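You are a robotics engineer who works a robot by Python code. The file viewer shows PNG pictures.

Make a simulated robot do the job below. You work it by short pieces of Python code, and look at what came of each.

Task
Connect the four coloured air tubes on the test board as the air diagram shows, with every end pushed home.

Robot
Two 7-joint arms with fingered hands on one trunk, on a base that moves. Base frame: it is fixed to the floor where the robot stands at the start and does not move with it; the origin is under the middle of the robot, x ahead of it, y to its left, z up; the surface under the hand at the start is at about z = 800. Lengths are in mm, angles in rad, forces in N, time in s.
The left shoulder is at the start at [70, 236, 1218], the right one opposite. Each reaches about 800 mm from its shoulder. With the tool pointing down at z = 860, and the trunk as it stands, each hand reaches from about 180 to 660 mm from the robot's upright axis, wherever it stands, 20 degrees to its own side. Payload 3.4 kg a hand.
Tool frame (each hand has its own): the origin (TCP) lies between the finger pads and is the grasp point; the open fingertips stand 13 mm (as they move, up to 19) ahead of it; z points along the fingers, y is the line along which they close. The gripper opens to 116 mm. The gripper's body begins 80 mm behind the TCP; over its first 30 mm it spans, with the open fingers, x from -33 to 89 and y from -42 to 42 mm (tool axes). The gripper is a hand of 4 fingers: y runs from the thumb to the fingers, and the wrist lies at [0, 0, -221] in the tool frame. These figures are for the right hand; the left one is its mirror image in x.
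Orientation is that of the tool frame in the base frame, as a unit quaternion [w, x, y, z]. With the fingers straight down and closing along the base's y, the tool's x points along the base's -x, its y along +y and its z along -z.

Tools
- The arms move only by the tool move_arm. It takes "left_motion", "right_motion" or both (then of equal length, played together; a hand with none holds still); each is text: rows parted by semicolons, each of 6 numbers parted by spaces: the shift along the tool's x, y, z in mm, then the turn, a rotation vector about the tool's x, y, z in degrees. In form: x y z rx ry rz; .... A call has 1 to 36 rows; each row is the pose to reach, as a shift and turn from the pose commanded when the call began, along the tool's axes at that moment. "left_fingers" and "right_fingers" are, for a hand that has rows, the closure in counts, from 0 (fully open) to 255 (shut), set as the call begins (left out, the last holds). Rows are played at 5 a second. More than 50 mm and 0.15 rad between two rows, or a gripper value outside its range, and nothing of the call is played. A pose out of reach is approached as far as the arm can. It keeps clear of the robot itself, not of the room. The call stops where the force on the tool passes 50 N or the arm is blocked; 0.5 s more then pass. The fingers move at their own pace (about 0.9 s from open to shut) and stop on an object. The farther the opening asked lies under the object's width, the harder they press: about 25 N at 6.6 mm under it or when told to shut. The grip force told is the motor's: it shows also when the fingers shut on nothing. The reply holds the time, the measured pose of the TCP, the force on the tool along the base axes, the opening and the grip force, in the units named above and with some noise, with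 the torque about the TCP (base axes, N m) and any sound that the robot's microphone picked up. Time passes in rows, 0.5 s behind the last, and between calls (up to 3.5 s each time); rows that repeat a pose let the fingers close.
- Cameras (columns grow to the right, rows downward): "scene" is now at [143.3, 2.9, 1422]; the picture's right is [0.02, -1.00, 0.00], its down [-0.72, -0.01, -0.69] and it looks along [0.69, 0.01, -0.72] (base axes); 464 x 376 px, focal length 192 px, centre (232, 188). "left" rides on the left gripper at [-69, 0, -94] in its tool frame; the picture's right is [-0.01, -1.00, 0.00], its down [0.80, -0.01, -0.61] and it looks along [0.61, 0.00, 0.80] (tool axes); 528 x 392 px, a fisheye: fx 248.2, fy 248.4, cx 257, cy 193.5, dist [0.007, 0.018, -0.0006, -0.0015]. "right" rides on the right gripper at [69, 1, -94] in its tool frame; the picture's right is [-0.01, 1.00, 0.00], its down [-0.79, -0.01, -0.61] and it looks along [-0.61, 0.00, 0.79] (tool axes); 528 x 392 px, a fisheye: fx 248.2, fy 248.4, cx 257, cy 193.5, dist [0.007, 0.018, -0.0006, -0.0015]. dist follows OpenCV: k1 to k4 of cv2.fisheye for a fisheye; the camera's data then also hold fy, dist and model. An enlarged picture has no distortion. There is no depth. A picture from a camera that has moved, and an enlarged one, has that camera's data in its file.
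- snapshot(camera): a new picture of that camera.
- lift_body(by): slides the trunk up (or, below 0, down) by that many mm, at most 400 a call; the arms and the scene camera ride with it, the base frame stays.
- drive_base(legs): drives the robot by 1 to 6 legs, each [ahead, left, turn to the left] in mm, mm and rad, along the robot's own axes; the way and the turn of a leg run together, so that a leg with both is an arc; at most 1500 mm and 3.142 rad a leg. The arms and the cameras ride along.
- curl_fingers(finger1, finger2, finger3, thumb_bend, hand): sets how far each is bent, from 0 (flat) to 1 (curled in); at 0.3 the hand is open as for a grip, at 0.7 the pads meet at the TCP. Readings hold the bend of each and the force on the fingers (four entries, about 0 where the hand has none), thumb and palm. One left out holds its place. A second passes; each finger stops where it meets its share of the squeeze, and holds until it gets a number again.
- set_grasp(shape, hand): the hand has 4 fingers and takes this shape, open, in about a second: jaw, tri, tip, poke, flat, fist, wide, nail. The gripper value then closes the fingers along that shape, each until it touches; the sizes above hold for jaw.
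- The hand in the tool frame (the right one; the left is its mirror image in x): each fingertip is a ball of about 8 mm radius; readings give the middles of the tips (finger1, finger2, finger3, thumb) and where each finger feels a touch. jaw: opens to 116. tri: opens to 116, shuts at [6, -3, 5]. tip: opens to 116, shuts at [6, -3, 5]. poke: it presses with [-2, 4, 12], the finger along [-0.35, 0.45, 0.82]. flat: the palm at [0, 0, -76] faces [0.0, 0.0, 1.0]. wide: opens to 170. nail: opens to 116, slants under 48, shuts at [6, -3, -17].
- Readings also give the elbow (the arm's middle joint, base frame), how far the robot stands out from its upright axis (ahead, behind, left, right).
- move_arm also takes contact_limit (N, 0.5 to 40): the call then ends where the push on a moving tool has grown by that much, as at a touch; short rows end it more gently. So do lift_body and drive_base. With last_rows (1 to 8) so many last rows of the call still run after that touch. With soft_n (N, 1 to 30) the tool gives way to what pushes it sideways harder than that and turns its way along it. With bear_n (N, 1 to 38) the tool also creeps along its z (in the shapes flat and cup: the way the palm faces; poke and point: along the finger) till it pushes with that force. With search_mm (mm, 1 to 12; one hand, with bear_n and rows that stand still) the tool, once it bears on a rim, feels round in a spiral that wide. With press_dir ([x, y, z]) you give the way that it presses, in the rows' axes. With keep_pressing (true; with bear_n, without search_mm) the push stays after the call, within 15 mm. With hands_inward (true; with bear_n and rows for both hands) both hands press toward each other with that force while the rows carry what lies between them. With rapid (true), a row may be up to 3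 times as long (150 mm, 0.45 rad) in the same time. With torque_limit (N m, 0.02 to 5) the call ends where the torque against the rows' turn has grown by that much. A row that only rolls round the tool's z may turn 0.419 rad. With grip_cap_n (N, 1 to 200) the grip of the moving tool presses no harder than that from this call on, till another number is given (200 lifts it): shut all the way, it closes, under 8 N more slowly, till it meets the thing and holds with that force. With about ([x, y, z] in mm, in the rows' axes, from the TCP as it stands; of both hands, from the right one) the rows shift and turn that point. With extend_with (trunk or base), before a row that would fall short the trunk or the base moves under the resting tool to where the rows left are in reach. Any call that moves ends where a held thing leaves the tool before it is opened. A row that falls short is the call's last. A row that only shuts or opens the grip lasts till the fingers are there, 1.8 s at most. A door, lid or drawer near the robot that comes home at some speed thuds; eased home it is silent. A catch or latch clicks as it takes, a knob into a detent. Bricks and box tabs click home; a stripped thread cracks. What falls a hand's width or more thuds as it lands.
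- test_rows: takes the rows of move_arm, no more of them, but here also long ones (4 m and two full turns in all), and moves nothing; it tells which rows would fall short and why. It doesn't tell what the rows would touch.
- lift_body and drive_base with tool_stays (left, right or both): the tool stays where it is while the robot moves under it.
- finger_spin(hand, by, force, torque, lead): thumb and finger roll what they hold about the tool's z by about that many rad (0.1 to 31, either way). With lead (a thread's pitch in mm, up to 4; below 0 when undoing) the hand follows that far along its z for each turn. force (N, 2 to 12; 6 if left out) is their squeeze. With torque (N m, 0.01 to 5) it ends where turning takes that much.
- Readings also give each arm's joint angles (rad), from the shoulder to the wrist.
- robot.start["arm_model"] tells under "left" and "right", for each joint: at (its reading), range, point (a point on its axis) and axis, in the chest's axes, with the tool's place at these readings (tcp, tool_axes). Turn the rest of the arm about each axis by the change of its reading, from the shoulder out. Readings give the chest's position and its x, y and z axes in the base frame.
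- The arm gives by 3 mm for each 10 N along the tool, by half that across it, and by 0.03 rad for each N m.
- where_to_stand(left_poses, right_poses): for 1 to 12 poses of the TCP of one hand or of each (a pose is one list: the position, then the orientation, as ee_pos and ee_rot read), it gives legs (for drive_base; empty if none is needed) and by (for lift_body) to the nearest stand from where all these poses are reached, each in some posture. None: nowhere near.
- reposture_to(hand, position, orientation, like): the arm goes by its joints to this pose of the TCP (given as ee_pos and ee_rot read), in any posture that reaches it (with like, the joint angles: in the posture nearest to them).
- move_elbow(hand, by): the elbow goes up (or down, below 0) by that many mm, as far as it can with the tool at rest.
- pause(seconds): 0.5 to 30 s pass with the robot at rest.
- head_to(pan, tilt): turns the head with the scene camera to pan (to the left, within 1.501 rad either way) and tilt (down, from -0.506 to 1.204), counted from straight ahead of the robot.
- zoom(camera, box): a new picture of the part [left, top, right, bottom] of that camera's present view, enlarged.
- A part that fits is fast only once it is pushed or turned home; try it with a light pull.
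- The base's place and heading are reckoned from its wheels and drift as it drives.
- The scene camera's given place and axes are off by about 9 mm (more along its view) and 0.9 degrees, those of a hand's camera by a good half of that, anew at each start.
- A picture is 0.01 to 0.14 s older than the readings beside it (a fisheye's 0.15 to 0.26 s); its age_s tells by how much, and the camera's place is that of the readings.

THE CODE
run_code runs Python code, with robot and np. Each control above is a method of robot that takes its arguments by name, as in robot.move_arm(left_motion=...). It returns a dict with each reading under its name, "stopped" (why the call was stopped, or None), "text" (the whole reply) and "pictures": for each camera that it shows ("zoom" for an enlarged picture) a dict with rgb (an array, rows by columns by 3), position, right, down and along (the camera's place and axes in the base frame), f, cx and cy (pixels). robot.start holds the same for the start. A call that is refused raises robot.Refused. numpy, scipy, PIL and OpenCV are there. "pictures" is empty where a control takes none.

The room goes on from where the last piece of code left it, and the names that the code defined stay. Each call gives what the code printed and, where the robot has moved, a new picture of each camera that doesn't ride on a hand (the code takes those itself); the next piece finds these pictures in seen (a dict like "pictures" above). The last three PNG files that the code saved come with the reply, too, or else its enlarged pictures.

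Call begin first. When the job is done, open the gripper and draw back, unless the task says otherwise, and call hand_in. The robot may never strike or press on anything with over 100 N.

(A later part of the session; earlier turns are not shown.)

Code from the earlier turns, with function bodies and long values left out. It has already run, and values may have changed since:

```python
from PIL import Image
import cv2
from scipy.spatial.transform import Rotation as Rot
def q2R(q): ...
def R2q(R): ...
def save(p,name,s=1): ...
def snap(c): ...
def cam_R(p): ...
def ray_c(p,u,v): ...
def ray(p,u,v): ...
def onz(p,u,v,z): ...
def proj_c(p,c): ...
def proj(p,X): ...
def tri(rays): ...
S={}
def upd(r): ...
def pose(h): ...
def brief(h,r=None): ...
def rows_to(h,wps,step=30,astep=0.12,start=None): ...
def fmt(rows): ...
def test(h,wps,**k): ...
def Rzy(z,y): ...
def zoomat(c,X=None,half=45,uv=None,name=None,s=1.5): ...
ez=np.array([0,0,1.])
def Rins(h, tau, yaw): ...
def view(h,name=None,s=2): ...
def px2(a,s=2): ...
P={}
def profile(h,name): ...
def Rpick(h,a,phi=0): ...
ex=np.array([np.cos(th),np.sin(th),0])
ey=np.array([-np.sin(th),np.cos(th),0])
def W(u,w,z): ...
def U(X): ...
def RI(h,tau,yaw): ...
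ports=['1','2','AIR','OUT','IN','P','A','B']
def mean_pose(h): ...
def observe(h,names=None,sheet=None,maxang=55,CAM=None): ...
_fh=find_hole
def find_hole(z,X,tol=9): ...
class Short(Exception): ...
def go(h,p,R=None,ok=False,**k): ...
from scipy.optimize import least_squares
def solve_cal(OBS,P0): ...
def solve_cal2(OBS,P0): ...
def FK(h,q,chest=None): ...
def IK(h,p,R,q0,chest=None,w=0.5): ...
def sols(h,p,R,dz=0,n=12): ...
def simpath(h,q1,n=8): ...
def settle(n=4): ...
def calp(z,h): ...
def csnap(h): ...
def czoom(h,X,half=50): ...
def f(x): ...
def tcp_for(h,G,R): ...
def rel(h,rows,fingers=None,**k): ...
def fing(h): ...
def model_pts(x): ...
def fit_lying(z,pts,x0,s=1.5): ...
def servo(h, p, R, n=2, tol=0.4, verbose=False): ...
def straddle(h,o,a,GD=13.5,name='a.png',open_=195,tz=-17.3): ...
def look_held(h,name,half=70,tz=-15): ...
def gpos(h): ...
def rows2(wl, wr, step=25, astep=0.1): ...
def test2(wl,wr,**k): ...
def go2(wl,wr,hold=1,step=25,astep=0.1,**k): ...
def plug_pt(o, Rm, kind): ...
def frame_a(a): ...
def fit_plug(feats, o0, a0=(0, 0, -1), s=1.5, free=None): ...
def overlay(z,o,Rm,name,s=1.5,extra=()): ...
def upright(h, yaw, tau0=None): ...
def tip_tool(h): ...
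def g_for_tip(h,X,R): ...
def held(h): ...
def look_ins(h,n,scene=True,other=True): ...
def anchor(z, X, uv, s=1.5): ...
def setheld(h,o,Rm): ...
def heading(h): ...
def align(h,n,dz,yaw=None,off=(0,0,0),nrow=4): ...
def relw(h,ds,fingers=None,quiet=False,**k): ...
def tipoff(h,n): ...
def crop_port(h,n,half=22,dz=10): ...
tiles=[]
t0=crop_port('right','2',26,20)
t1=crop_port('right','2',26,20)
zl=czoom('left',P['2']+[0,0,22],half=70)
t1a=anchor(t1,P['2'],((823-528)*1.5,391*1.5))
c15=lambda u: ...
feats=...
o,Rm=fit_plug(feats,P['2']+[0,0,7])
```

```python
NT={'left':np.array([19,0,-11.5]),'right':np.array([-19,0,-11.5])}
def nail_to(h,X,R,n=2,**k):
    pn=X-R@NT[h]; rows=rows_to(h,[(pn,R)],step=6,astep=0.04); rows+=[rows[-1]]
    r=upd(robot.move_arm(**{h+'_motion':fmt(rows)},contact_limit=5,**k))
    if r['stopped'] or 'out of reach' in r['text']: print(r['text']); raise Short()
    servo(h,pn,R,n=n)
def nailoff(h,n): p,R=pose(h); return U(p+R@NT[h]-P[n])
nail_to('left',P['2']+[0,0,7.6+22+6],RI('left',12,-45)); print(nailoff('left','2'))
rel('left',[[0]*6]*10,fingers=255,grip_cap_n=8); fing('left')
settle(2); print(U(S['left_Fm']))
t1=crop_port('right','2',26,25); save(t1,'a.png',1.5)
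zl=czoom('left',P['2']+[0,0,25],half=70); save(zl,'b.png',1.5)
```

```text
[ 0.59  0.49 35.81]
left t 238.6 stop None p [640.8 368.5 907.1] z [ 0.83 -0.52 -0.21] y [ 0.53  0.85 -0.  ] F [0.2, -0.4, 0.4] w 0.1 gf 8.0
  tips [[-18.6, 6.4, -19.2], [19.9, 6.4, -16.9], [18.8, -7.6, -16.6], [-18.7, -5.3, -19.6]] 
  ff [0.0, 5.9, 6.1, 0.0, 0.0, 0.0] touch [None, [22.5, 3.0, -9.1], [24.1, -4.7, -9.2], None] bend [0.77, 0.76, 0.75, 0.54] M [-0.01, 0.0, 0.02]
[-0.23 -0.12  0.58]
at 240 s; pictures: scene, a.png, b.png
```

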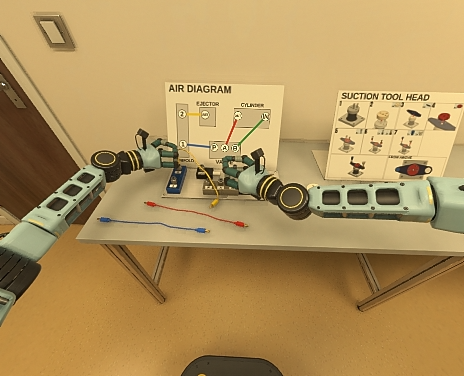

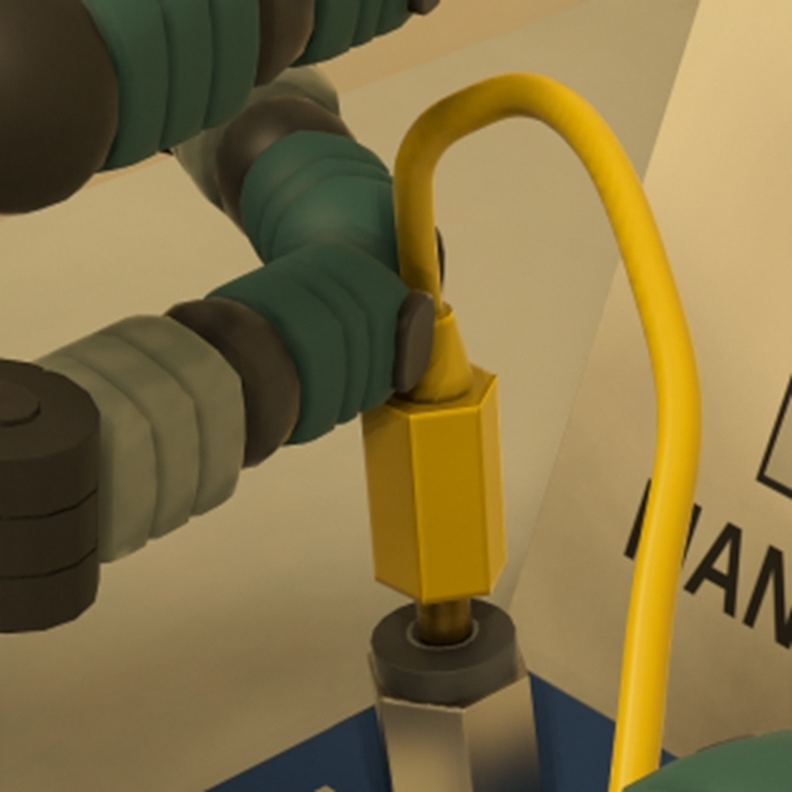

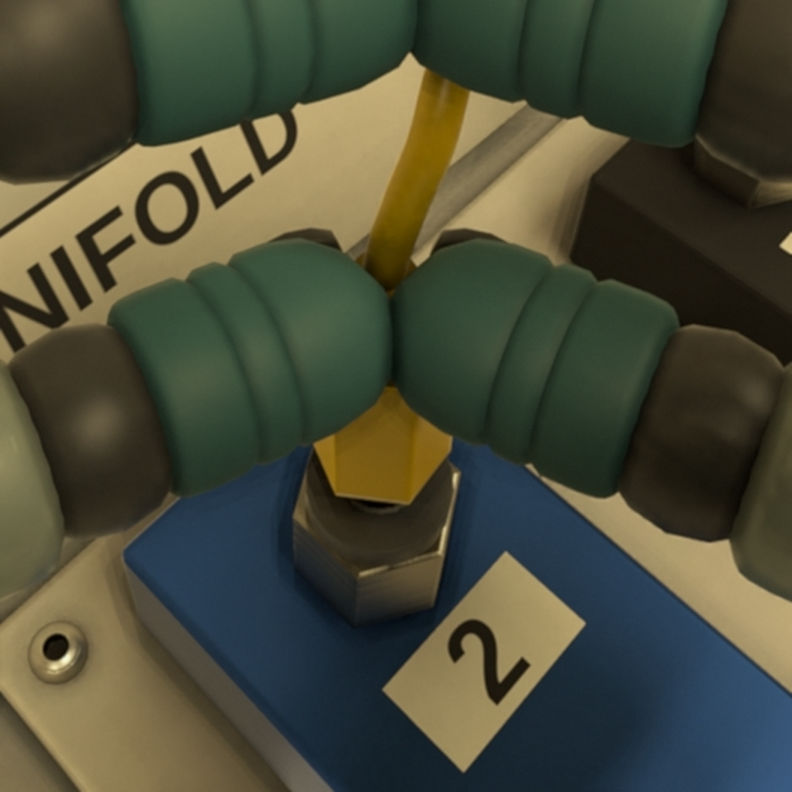

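```python
rel('left',[[0]*6]*3,fingers=255,grip_cap_n=15)
tiles=[]
for i in range(6):
    r=relw('left',[[0,0,-1],[0,0,-2],[0,0,-2]])
    F=U(np.array(r['left_contact_force'])); print(nailoff('left','2'),F,S['left_finger forces'][:4],S.get('left_touch'))
    tiles.append(cv2.resize(np.asarray(crop_port('right','2',26,20)['rgb']).astype(np.uint8),(396,396)))
    if np.linalg.norm(F)>18 or r['stopped']: break
while len(tiles)%3: tiles.append(tiles[0]*0)
Image.fromarray(np.vstack([np.hstack(tiles[i:i+3]) for i in range(0,len(tiles),3)])).save('a.png')
```

```text
left t 240.3 stop None p [640.8 368.5 907.1] z [ 0.83 -0.52 -0.21] y [ 0.53  0.85 -0.  ] F [-0.3, -1.4, 0.5] w 0.1 gf 15.0
[-1.01 -1.14 34.91] [-0.65  0.76  5.  ] [0.0, 12.0, 11.0, 0.1] [None, [23.7, 3.6, -8.9], [22.9, -3.5, -9.6], None]
[-1.25 -0.87 34.41] [-0.01  0.41  6.7 ] [0.1, 12.6, 11.5, 0.0] [None, [23.0, 4.6, -10.3], [23.3, -4.1, -10.4], None]
[-1.45  0.8  32.97] [0.58 0.28 9.5 ] [0.1, 13.7, 11.6, 0.1] [None, [22.7, 4.2, -10.2], [22.8, -4.5, -10.1], None]
[-1.45 -0.12 32.57] [ 1.07  2.01 11.4 ] [0.0, 14.6, 12.2, 0.0] [None, [23.0, 4.1, -9.9], [23.3, -3.2, -10.5], None]
[-0.26  0.26 29.61] [-0.2   0.04 10.6 ] [0.0, 13.8, 13.8, 0.0] [None, [23.7, 3.3, -9.7], [23.2, -4.8, -8.8], None]
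  >> heard: snap
[-0.56 -0.81 27.37] [-0.3   0.48 11.1 ] [0.0, 14.3, 13.1, 0.0] [None, [23.0, 3.6, -10.4], [23.6, -4.3, -9.7], None]
at 245 s; pictures: scene, a.png
```

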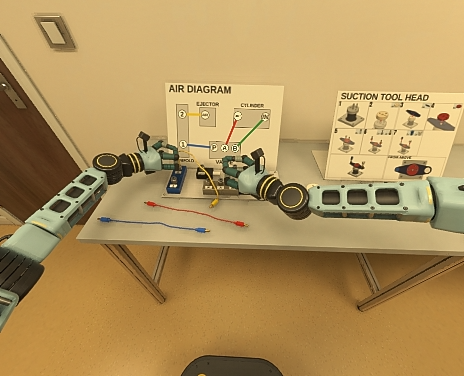

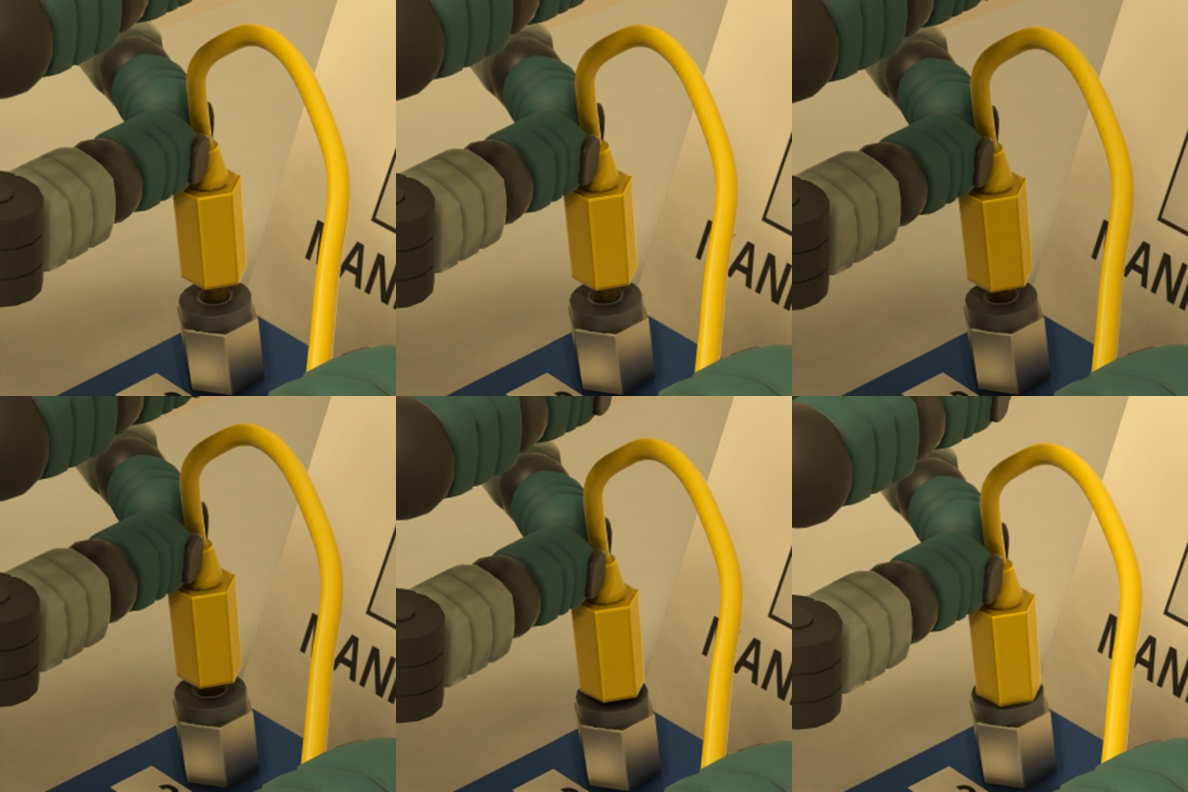

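```python
for i in range(3):
    r=relw('left',[[0,0,-1],[0,0,-1.5],[0,0,-1.5]])
    F=U(np.array(r['left_contact_force'])); print(nailoff('left','2'),F,S['left_finger forces'][:4])
    if F[2]>17 or r['stopped']: break
t0=crop_port('right','2',22,10)
relw('left',[[0,0,3],[0,0,6],[0,0,7],[0,0,7]]); print(nailoff('left','2'),U(np.array(S['left_contact_force'])))
rel('left',[[0]*6]*5,fingers=200)
settle(2); t1=crop_port('right','2',22,10)
Image.fromarray(np.hstack([t0['rgb'],t1['rgb']]).astype(np.uint8)).save('a.png')
```

```text
[-1.43  0.43 28.17] [-0.8   1.92 15.6 ] [0.0, 15.2, 14.0, 0.0]
[-1.39  0.63 28.07] [-1.92  1.05 16.6 ] [0.1, 15.5, 15.5, 0.1]
[-2.36  0.05 25.4 ] [-1.78  1.63 16.9 ] [0.1, 16.6, 16.7, 0.0]
[-2.28  0.19 25.52] [-2.21  1.11  6.4 ]
left t 251.2 stop None p [638.3 367.2 896.8] z [ 0.82 -0.53 -0.21] y [0.54 0.84 0.  ] F [-0.4, 0.0, 1.0] w 25.2 gf 0.1
at 252 s; pictures: scene, a.png
```

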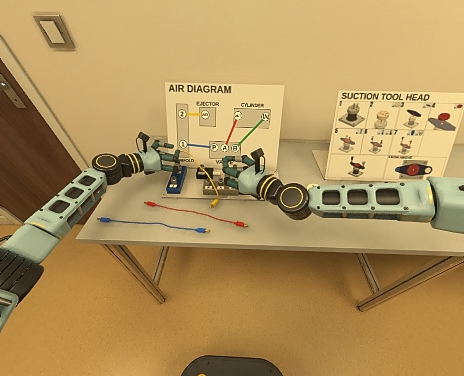

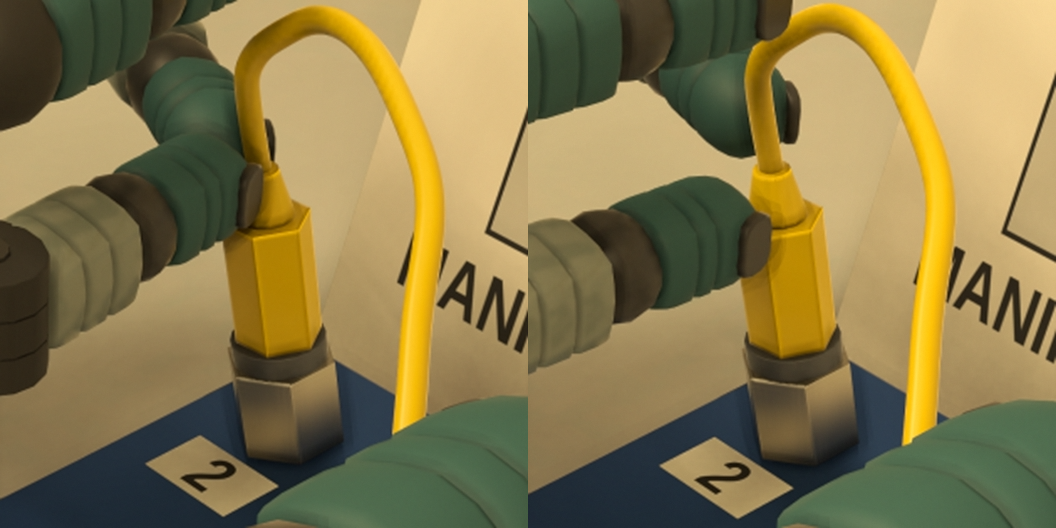

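```python
rel('left',[[0,0,-10,0,0,0],[0,0,-25,0,0,0],[-5,0,-45,0,0,0],[-15,0,-65,0,0,0]])
p,R=pose('left'); go('left',p+W(-60,50,70),RI('left',40,-50))
print(S['right_joint angles'])
wps=[(W(560,-30,975),RI('right',8,55)),(W(500,-120,1000),RI('right',50,65))]
print(test('right',wps,step=40,astep=0.12))
z=zoomat('scene',W(580,100,830),half=60,name='a.png',s=2)
```

```text
left t 253.6 stop None p [587.3 400.4 924.1] z [ 0.83 -0.52 -0.21] y [ 0.53  0.85 -0.  ] F [-0.8, -0.5, 0.1] w 25.2 gf 0.0
left t 255.4 stop None p [518.1 435.3 995.1] z [ 0.61 -0.46 -0.64] y [0.61 0.8  0.  ] F [0.2, -0.1, -0.3] w 25.2 gf 0.1
[1.649, 0.597, -2.025, 1.845, 2.618, 0.52, 0.599]
every row is in reach
right fingertips at the last pose, as now bent (base frame): [[524.0, 8.0, 1009.0], [517.0, -22.0, 986.0], [510.0, -21.0, 986.0], [515.0, 9.0, 1009.0]]
at 255 s; pictures: scene, a.png
```

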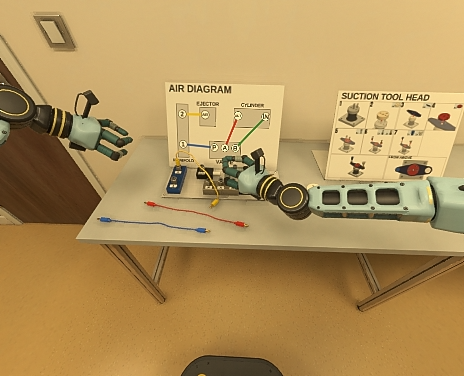

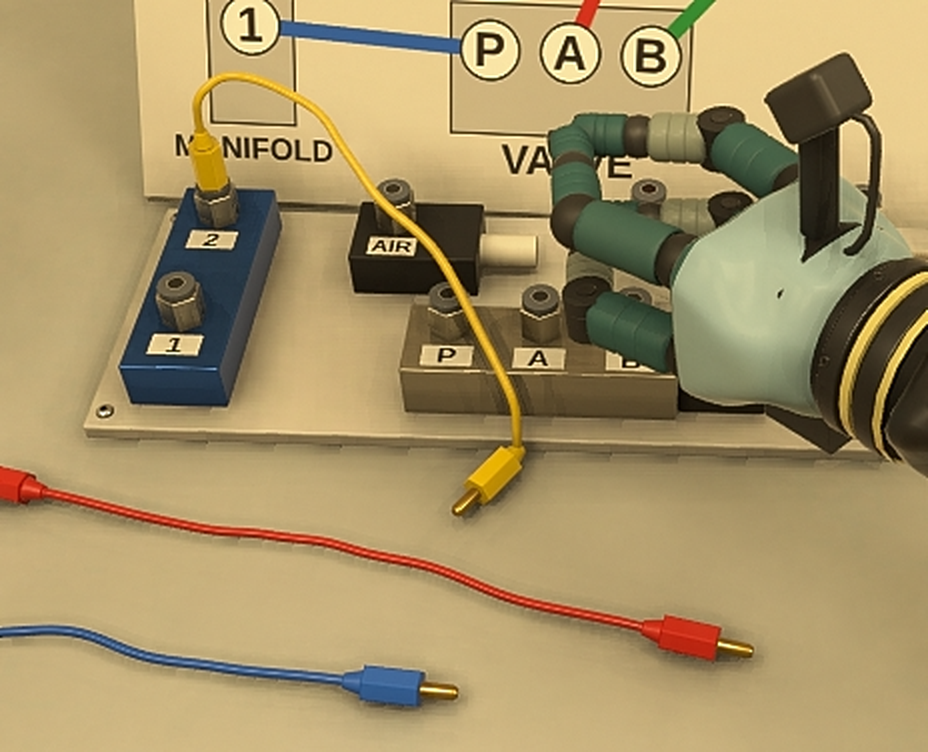

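```python
go('right',None,wps=wps,step=20,astep=0.08); print(S['right_joint angles'])
upd(robot.set_grasp(shape='nail',hand='right'))
rel('right',[[0]*6]*3,fingers=195,grip_cap_n=200)
settle(3)
X=W(555,85,812)
zr=czoom('right',X,half=35); save(zr,'a.png',1.5)
zl=czoom('left',X,half=35); save(zl,'b.png',1.5)
zs=zoomat('scene',X,half=30,name='c.png',s=1.5)
```

```text
right t 259.0 stop None p [514.9  -7.  999.7] z [ 0.14  0.63 -0.76] y [ 0.98 -0.22  0.  ] F [-0.9, -0.7, -0.5] w 0.1 gf 25.0
[2.26, 1.007, -2.14, 1.944, 2.176, -0.817, 1.145]
right t 261.8 stop None p [514.9  -7.  999.6] z [ 0.14  0.63 -0.76] y [ 0.98 -0.22  0.  ] F [0.0, -0.1, 0.5] w 26.6 gf 0.0
at 263 s; pictures: scene, a.png, b.png, c.png
```

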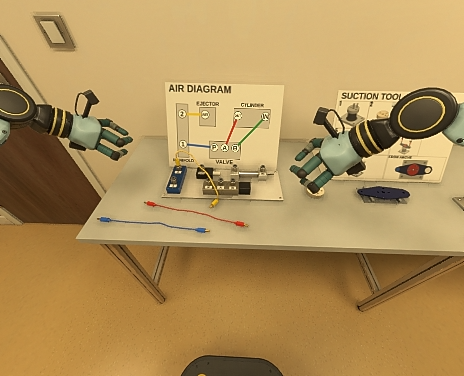

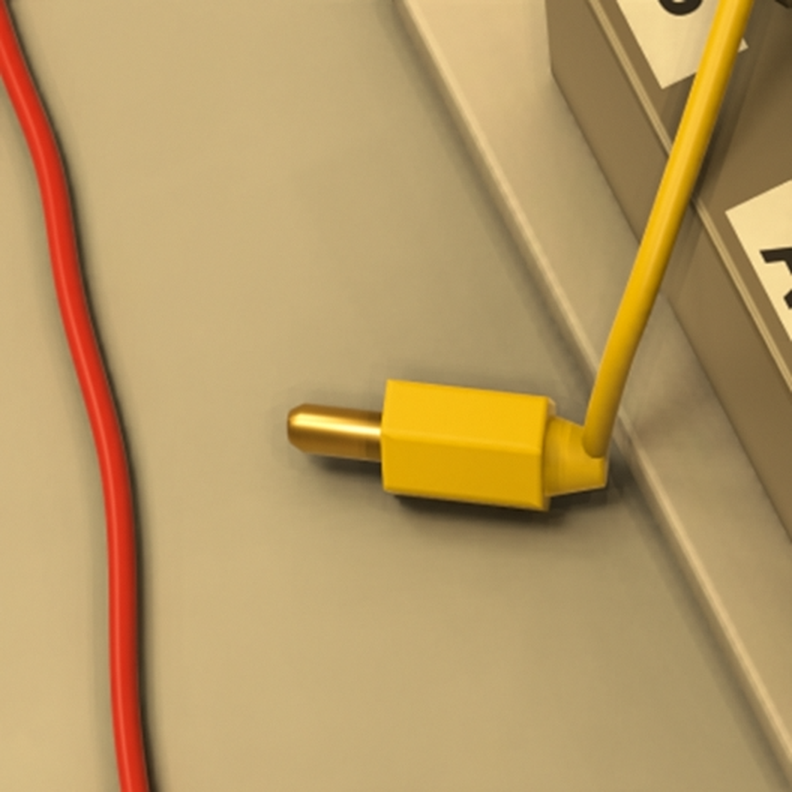

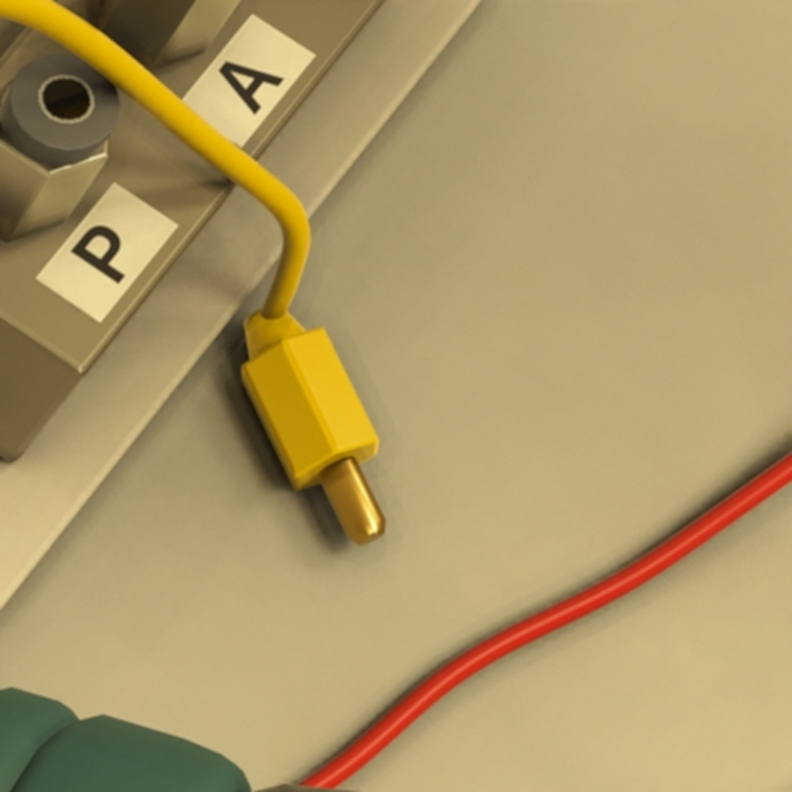

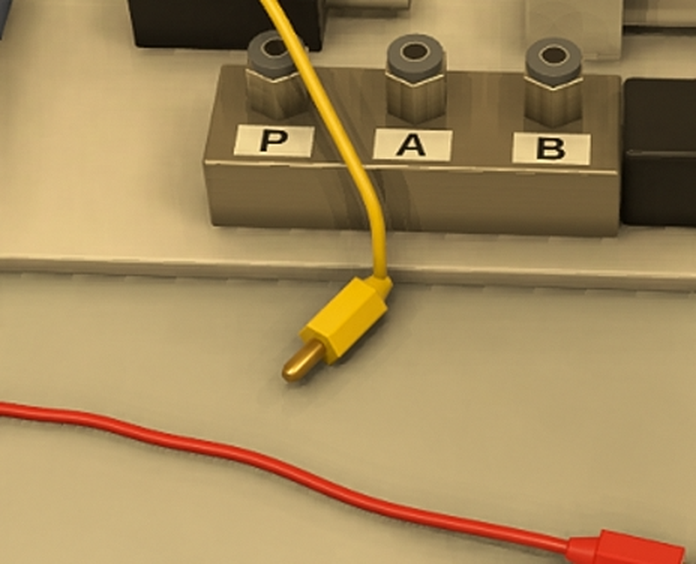

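```python
def scene_cal(names,corr=None):
    p=snap('scene'); ob=[]
    for n in names:
        pc=p if corr is None else sc_apply(p,corr)
        z=zoomat('scene',uv=proj(pc,P[n]),half=20); zc=z if corr is None else sc_apply(z,corr)
        b=_fh(zc,P[n],tol=16 if corr is None else 6)
        if b is None: print(n,'no'); continue
        ob.append((n,z,b[1][0])); 
    def f(x):
        return np.r_[np.concatenate([(proj(sc_apply(z,x),P[n])-uv)/0.3 for n,z,uv in ob]),x[:3]/9,x[3:]/0.016]
    r=least_squares(f,np.zeros(6) if corr is None else corr,loss='soft_l1'); print([o[0] for o in ob],r.x[:3],np.degrees(r.x[3:]),np.round(r.fun[:-6]*0.3,1)); return r.x
def sc_apply(z,x):
    z=dict(z); R=cam_R(z); z['position']=np.array(z['position'])+R@x[:3]; R=R@Rot.from_rotvec(x[3:]).as_matrix(); z['right'],z['down'],z['along']=R.T; return z
zs=zoomat('scene',W(650,80,850),half=60); im=overlay(zs,None,None,'a.png',s=2,extra=[(P[n],3.6) for n in ports])
```

```text
at 263 s; pictures: a.png
```

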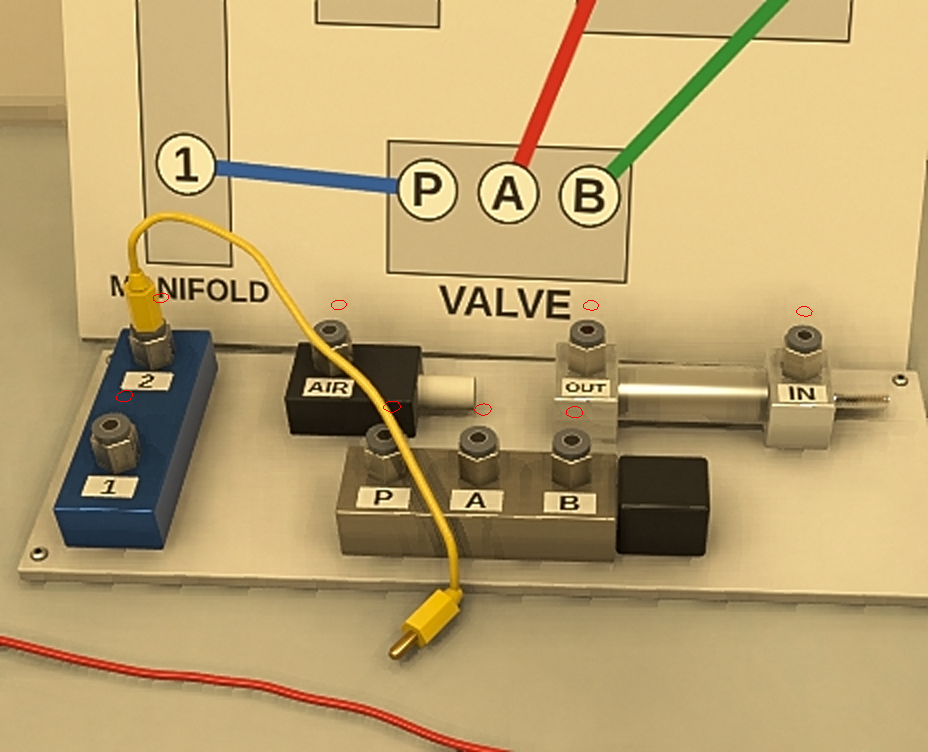

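```python
mk={'1':(113,425),'AIR':(330,331),'OUT':(588,331),'IN':(803,337),'P':(383,436),'A':(478,438),'B':(571,441)}
def f(x): return np.r_[np.concatenate([(proj(sc_apply(zs,x),P[n])-px2(uv,2))/0.3 for n,uv in mk.items()]),x[:3]/9,x[3:]/0.016]
SC=least_squares(f,np.zeros(6)).x; print(SC[:3],np.degrees(SC[3:]),np.round(f(SC)[:-6]*.3,1))
SC=scene_cal(list(mk),SC)
def szoom(X,half=30):
    p=sc_apply(snap('scene'),SC); return sc_apply(zoomat('scene',uv=proj(p,X),half=half),SC)
def projN(z,X):
    c=(X-z['position'])@cam_R(z)
    return np.stack([z['cx']+z['f']*c[:,0]/c[:,2],z['cy']+z.get('fy',z['f'])*c[:,1]/c[:,2]],1)
def cmask(z,col):
    hsv=cv2.cvtColor(np.asarray(z['rgb']).astype(np.uint8),cv2.COLOR_RGB2HSV); H,Sa,Vv=[hsv[...,i].astype(int) for i in range(3)]
    if col=='yellow': return (H>17)&(H<30)&(Sa>195)&(Vv>90)
    if col=='red': return ((H<9)|(H>172))&(Sa>150)&(Vv>70)
    if col=='blue': return (H>98)&(H<120)&(Sa>70)&(Vv>50)
    if col=='green': return (H>48)&(H<75)&(Sa>140)&(Vv>60)
def carve(zs_,col,lo,hi,st=1.5,dil=2):
    g=np.stack(np.meshgrid(*[np.arange(a,b,st) for a,b in zip(lo,hi)],indexing='ij'),-1).reshape(-1,3)
    X=g[:,0:1]*ex+g[:,1:2]*ey+g[:,2:3]*ez
    for z in zs_:
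        m=cv2.dilate(cmask(z,col).astype(np.uint8),np.ones((2*dil+1,)*2,np.uint8))
        uv=np.round(projN(z,X)).astype(int); ok=(uv[:,0]>=0)&(uv[:,0]<m.shape[1])&(uv[:,1]>=0)&(uv[:,1]<m.shape[0])
        ok[ok]=m[uv[ok,1],uv[ok,0]]>0; X=X[ok]; g=g[ok]
    return g
Xc=W(620,130,860)
Z3=[szoom(Xc,55),czoom('left',Xc,half=95),czoom('right',Xc,half=95)]
Image.fromarray(np.hstack([z['rgb'] for z in Z3[1:]]).astype(np.uint8)).save('a.png')
g=carve(Z3,'yellow',(520,50,800),(720,250,950))
print(len(g))
for u in range(530,710,8):
    s_=g[(g[:,0]>=u)&(g[:,0]<u+8)]
    if len(s_): print(s_.mean(0),s_.std(0),len(s_))
```

```text
[-0.02 -8.11 11.44] [0.46 0.14 0.12] [-0.3  0.1  0.3 -0.  -0.5  0.   0.2  0.   0.8 -0.2 -0.3  0.2 -0.3 -0. ]
P no
['1', 'AIR', 'OUT', 'IN', 'A', 'B'] [ -3.88 -10.45  14.62] [0.25 0.42 0.23] [ 0.2  0.  -0.1 -0.  -0.3 -0.1  0.2  0.2 -0.2  0.1  0.2 -0.2]
3365
[544.12  95.29 807.35] [1.36 1.76 1.98] 51
[550.94  88.38 808.29] [1.9  3.86 3.78] 275
[557.58  86.2  808.41] [2.09 4.79 4.88] 608
[565.63  81.41 808.45] [2.53 4.77 4.92] 731
[573.64  77.99 808.21] [2.11 3.66 4.65] 395
[580.82  75.65 820.81] [2.06 2.06 7.77] 226
[589.67  79.23 835.83] [2.59 2.71 3.66] 154
[597.76  85.01 842.88] [2.12 2.65 3.29] 150
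[605.43  90.83 849.57] [2.11 2.8  3.55] 137
[613.57  97.17 857.57] [2.56 3.09 4.18] 164
[621.77 102.99 864.52] [2.13 2.16 3.26] 120
[629.64 109.41 871.23] [2.14 2.75 3.25] 105
[637.92 121.14 879.2 ] [2.51 4.58 3.82] 183
[644.43 130.07 882.68] [1.53 2.65 2.44] 66
at 263 s; pictures: a.png
```

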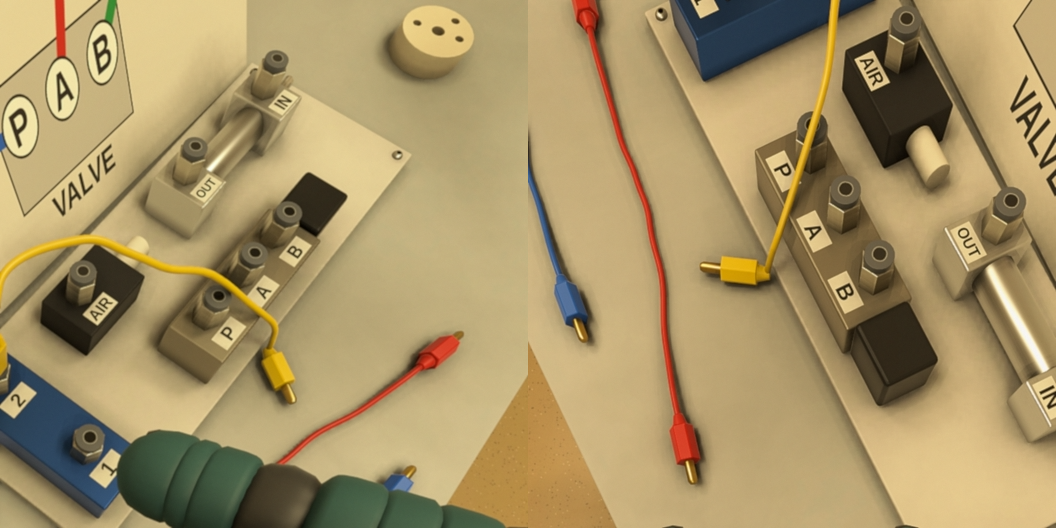

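```python
print('valve edge',U(onz(sc_apply(zs,SC),*px2((480,516),2),840)),U(onz(sc_apply(zs,SC),*px2((480,516),2),836)),'foot',U(onz(sc_apply(zs,SC),*px2((480,556),2),810)))
r=upd(robot.drive_base(legs=[[0,150,0]])); print(r['stopped'],r['robot x, y, heading'])
def see_ports(h,names):
    p=csnap(h); out=[]
    for n in names:
        c=cam_R(p).T@(P[n]-p['position']); uv=proj(p,P[n])
        if np.degrees(np.arccos(c[2]/np.linalg.norm(c)))>50 or not(25<uv[0]<503 and 25<uv[1]<367): continue
        z=calp(zoomat(h,uv=uv,half=32),h); b=find_hole(z,P[n],tol=14)
        if b: out.append((n,)+ray(z,*b[1][0]))
    return out
def reanchor(rs,apply=True):
    cen=np.mean([P[n] for n in ports],0)
    T=lambda X,x: cen+Rot.from_rotvec([0,0,x[3]]).apply(X-cen)+x[:3]
    f=lambda x: np.r_[np.concatenate([np.cross(T(P[n],x)-o,d) for n,o,d in rs])/0.5,x[2]/1.0,x[3]/0.02]
    r=least_squares(f,np.zeros(4),loss='soft_l1'); print([a[0] for a in rs],'shift',U(r.x[:3]),'deg',np.degrees(r.x[3]),'res',np.round(np.linalg.norm(r.fun[:-2].reshape(-1,3),axis=1)*.5,1))
    if apply:
        new={n:T(P[n],r.x) for n in ports}; P.update(new)
    return lambda X:T(X,r.x)
go('left',W(590,300,990),RI('left',35,-65),hold=2)
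settle(4)
rs=see_ports('left',ports)+see_ports('right',ports)
Tf=reanchor(rs)
```

```text
valve edge [592.91  65.22 840.  ] [596.72  65.7  836.  ] foot [597.27  66.74 810.  ]
None [-34.7, 148.7, 0.228]
left t 267.2 stop None p [507.3 426.  991.4] z [ 0.5  -0.65 -0.58] y [ 0.79  0.61 -0.  ] F [0.1, -0.8, -0.2] w 25.2 gf 0.1
['1', 'AIR', 'OUT', 'P', 'A', 'B', '1', 'AIR', 'OUT', 'A', 'B'] shift [-0.21  2.22  0.85] deg 0.007933630145991478 res [1.  0.6 0.2 0.5 0.5 0.4 0.3 0.6 1.  0.6 0.8]
at 269 s; pictures: scene, 582_zoom.png, 583_zoom.png, 584_zoom.png
```

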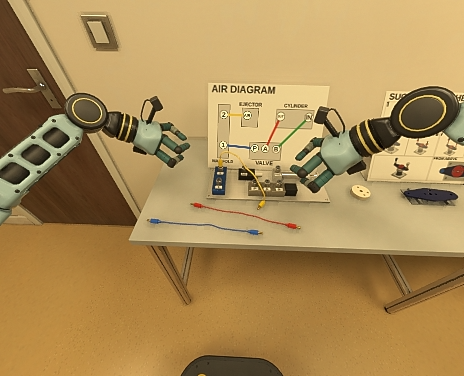

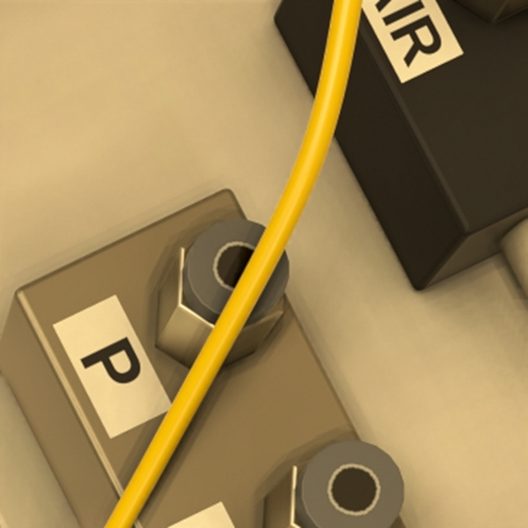

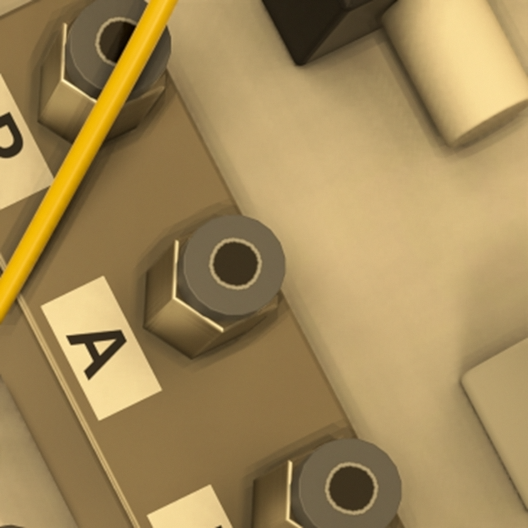

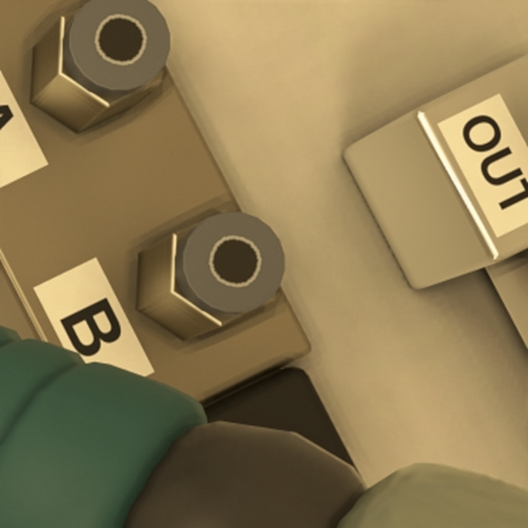

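```python
BT={'left':np.array([19,0,-17.5]),'right':np.array([-19,0,-17.5])}
Rg=RI('right',32,16); Xg=W(582.5,77.7,827.5)
pg=Xg-Rg@BT['right']
wps=[(pg-Rg[:,2]*45+[0,0,70],Rg),(pg-Rg[:,2]*30,Rg)]
print(test('right',wps+[(pg,Rg)],step=30,astep=0.1)); print(S['right_joint angles'])
sols('right',pg,Rg)
```

```text
every row is in reach
right fingertips at the last pose, as now bent (base frame): [[580.0, 193.0, 860.0], [563.0, 184.0, 827.0], [542.0, 223.0, 827.0], [560.0, 231.0, 859.0]]
[2.264, 1.007, -2.138, 1.943, 2.178, -0.822, 1.145]
    [ 1.54  0.62 -1.98  1.82 -2.86  0.85  0.06] elbow [ 308.06 -219.83 1075.06]
    [ 0.36  0.22 -0.53  1.82  0.05 -1.05  1.94] elbow [ 188.31 -127.91  848.84]
    [ 1.82  0.47 -2.32  1.82  0.26 -0.79 -2.73] elbow [ 321.31 -186.47 1135.71]
at 269 s; pictures: scene
```

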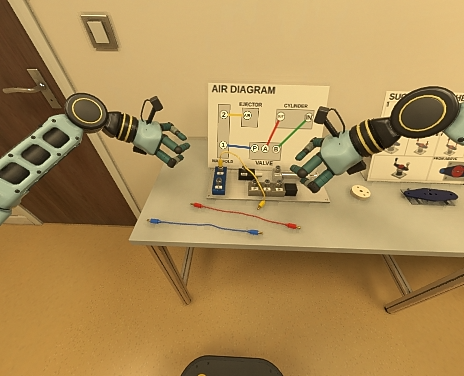

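```python
r=upd(robot.move_elbow(hand='right',by=-230)); print(r['stopped'],S['right_joint angles'],U(np.array(S['right_elbow'])))
print(test('right',wps+[(pg,Rg)],step=30,astep=0.1))
go('right',*wps[0],step=20,astep=0.08,fingers=208); print(S['right_joint angles'],U(np.array(S['right_elbow'])))
go('right',*wps[1],step=15,contact_limit=4); print(S['right_joint angles'],U(np.array(S['right_elbow'])))
servo('right',*wps[1],n=1)
zr=czoom('right',Xg,half=70); overlay(zr,None,None,'a.png',extra=[(Xg,2)])
zl=czoom('left',Xg,half=45); overlay(zl,None,None,'b.png',extra=[(Xg,2)]);
```

```text
None [0.841, 0.625, -0.372, 1.946, 1.356, -1.688, 1.319] [ 262.61 -232.22  961.8 ]
every row is in reach
right fingertips at the last pose, as now bent (base frame): [[580.0, 194.0, 860.0], [564.0, 184.0, 828.0], [543.0, 223.0, 827.0], [561.0, 232.0, 860.0]]
right t 274.6 stop None p [539.7 196.9 927.9] z [ 0.74  0.41 -0.53] y [ 0.48 -0.88  0.  ] F [-0.2, 0.3, 0.2] w 21.6 gf 0.0
[0.527, 0.422, -0.616, 2.114, 0.209, -1.342, 2.122] [ 224.43 -182.49  882.8 ]
right t 278.2 stop None p [553.2 205.7 849.5] z [ 0.75  0.41 -0.53] y [ 0.48 -0.88  0.  ] F [-1.0, 0.3, 1.1] w 21.6 gf 0.1
[0.417, 0.419, -0.672, 1.967, 0.096, -1.108, 2.15] [ 196.11 -174.87  870.3 ]
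at 282 s; pictures: scene, a.png, b.png
```

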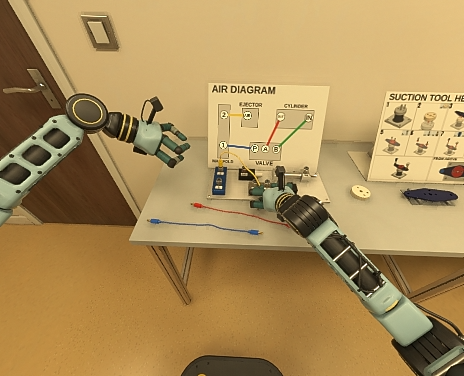

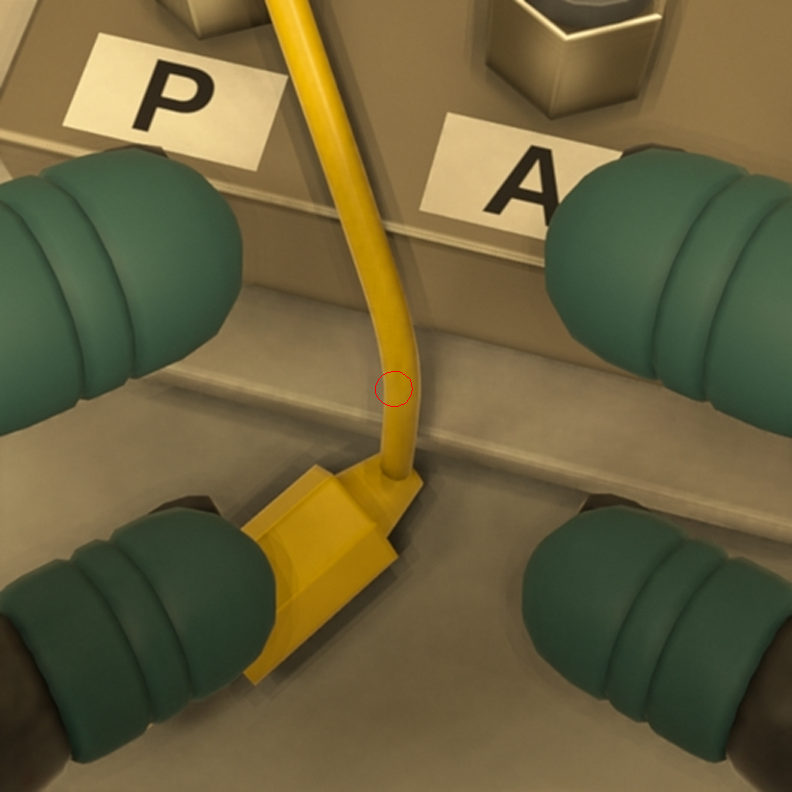

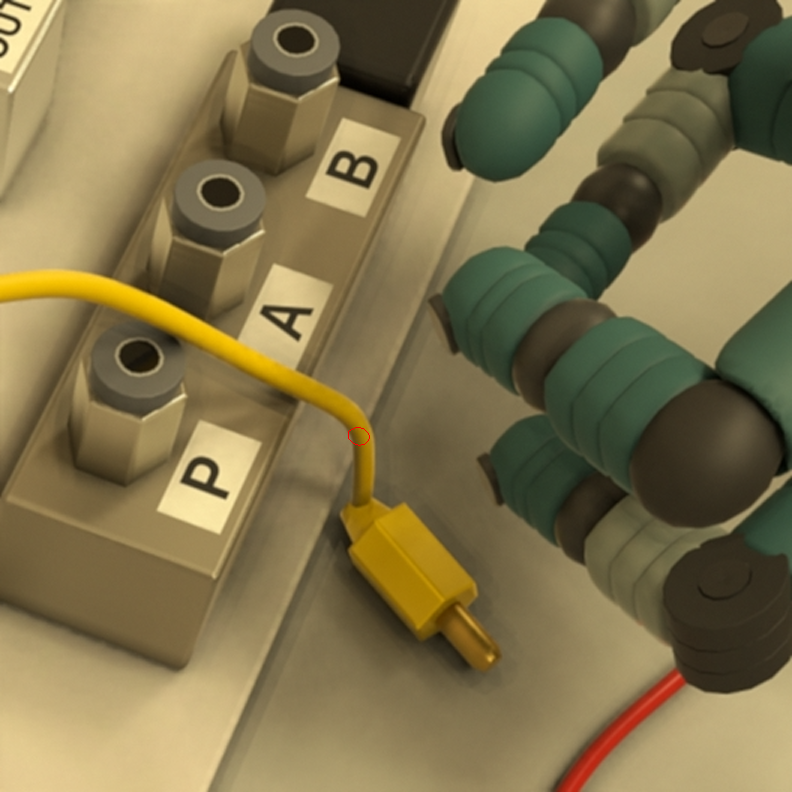

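```python
Xg=W(581,77.2,825); pg=Xg-Rg@BT['right']
go('right',pg,Rg,step=4,contact_limit=4); servo('right',pg,Rg,n=1); print(pose('right')[0]-pg,S['right_Fm'])
rel('right',[[0]*6]*8,fingers=255); fing('right')
zr=czoom('right',Xg,half=70); save(zr,'a.png',1.2)
zl=czoom('left',Xg,half=45); save(zl,'b.png',1.2)
```

```text
right t 284.3 stop None p [570.8 214.2 832.2] z [ 0.74  0.41 -0.53] y [ 0.48 -0.88  0.  ] F [0.0, 0.1, -0.1] w 21.6 gf 0.1
[-1.02 -0.03  1.23] [-2.08 -0.95  0.58]
right t 290.4 stop None p [572.  214.8 832.9] z [ 0.74  0.41 -0.53] y [ 0.48 -0.88  0.  ] F [0.5, 0.1, 0.7] w 0.0 gf 24.8
  tips [[19.3, 5.5, -16.5], [-19.1, 5.3, -17.9], [-19.4, -6.1, -18.2], [18.6, -3.1, -17.1]] 
  ff [0.1, 0.0, 0.0, 0.1, 0.0, 0.0] touch [None, [-13.7, 15.9, -8.5], None, None] bend [0.76, 0.77, 0.76, 0.58] M [0.0, 0.0, 0.0]
at 291 s; pictures: scene, a.png, b.png
```

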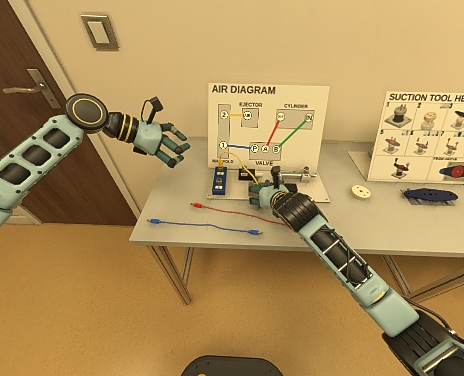

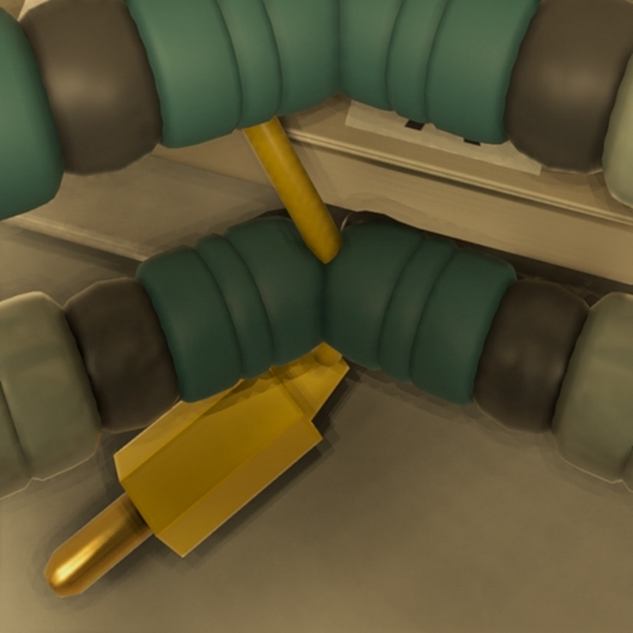

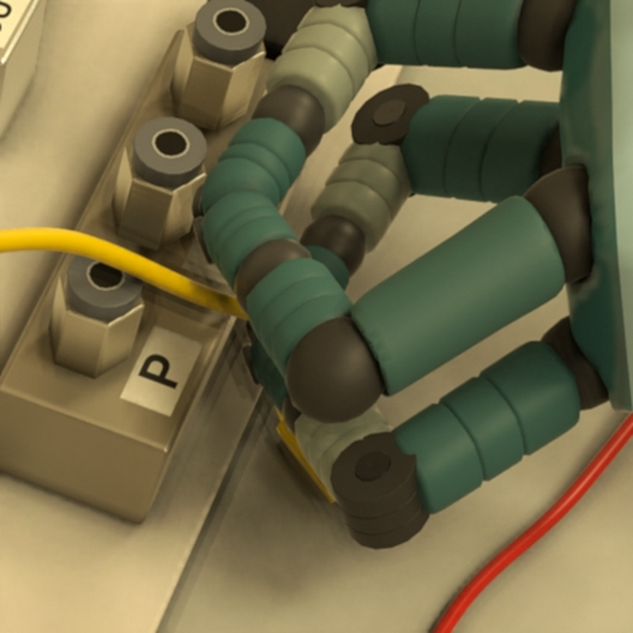

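```python
relw('right',[W(-1,0,4),W(-2,1,12),W(-2,3,24),W(-2,6,38),W(-2,9,52),W(-2,12,66),W(-2,15,80),W(-2,15,80),W(-2,15,80)])
settle(3)
p,R=pose('right'); Xb=p+R@BT['right']; print(U(Xb))
zr=czoom('right',Xb-[0,0,25],half=80); save(zr,'a.png',1.5)
zl=czoom('left',Xb-[0,0,25],half=50); save(zl,'b.png',1.5)
zs=szoom(Xb,45); save(zs,'c.png',1.5)
```

```text
[578.33  92.56 905.98]
at 298 s; pictures: scene, a.png, b.png, c.png
```

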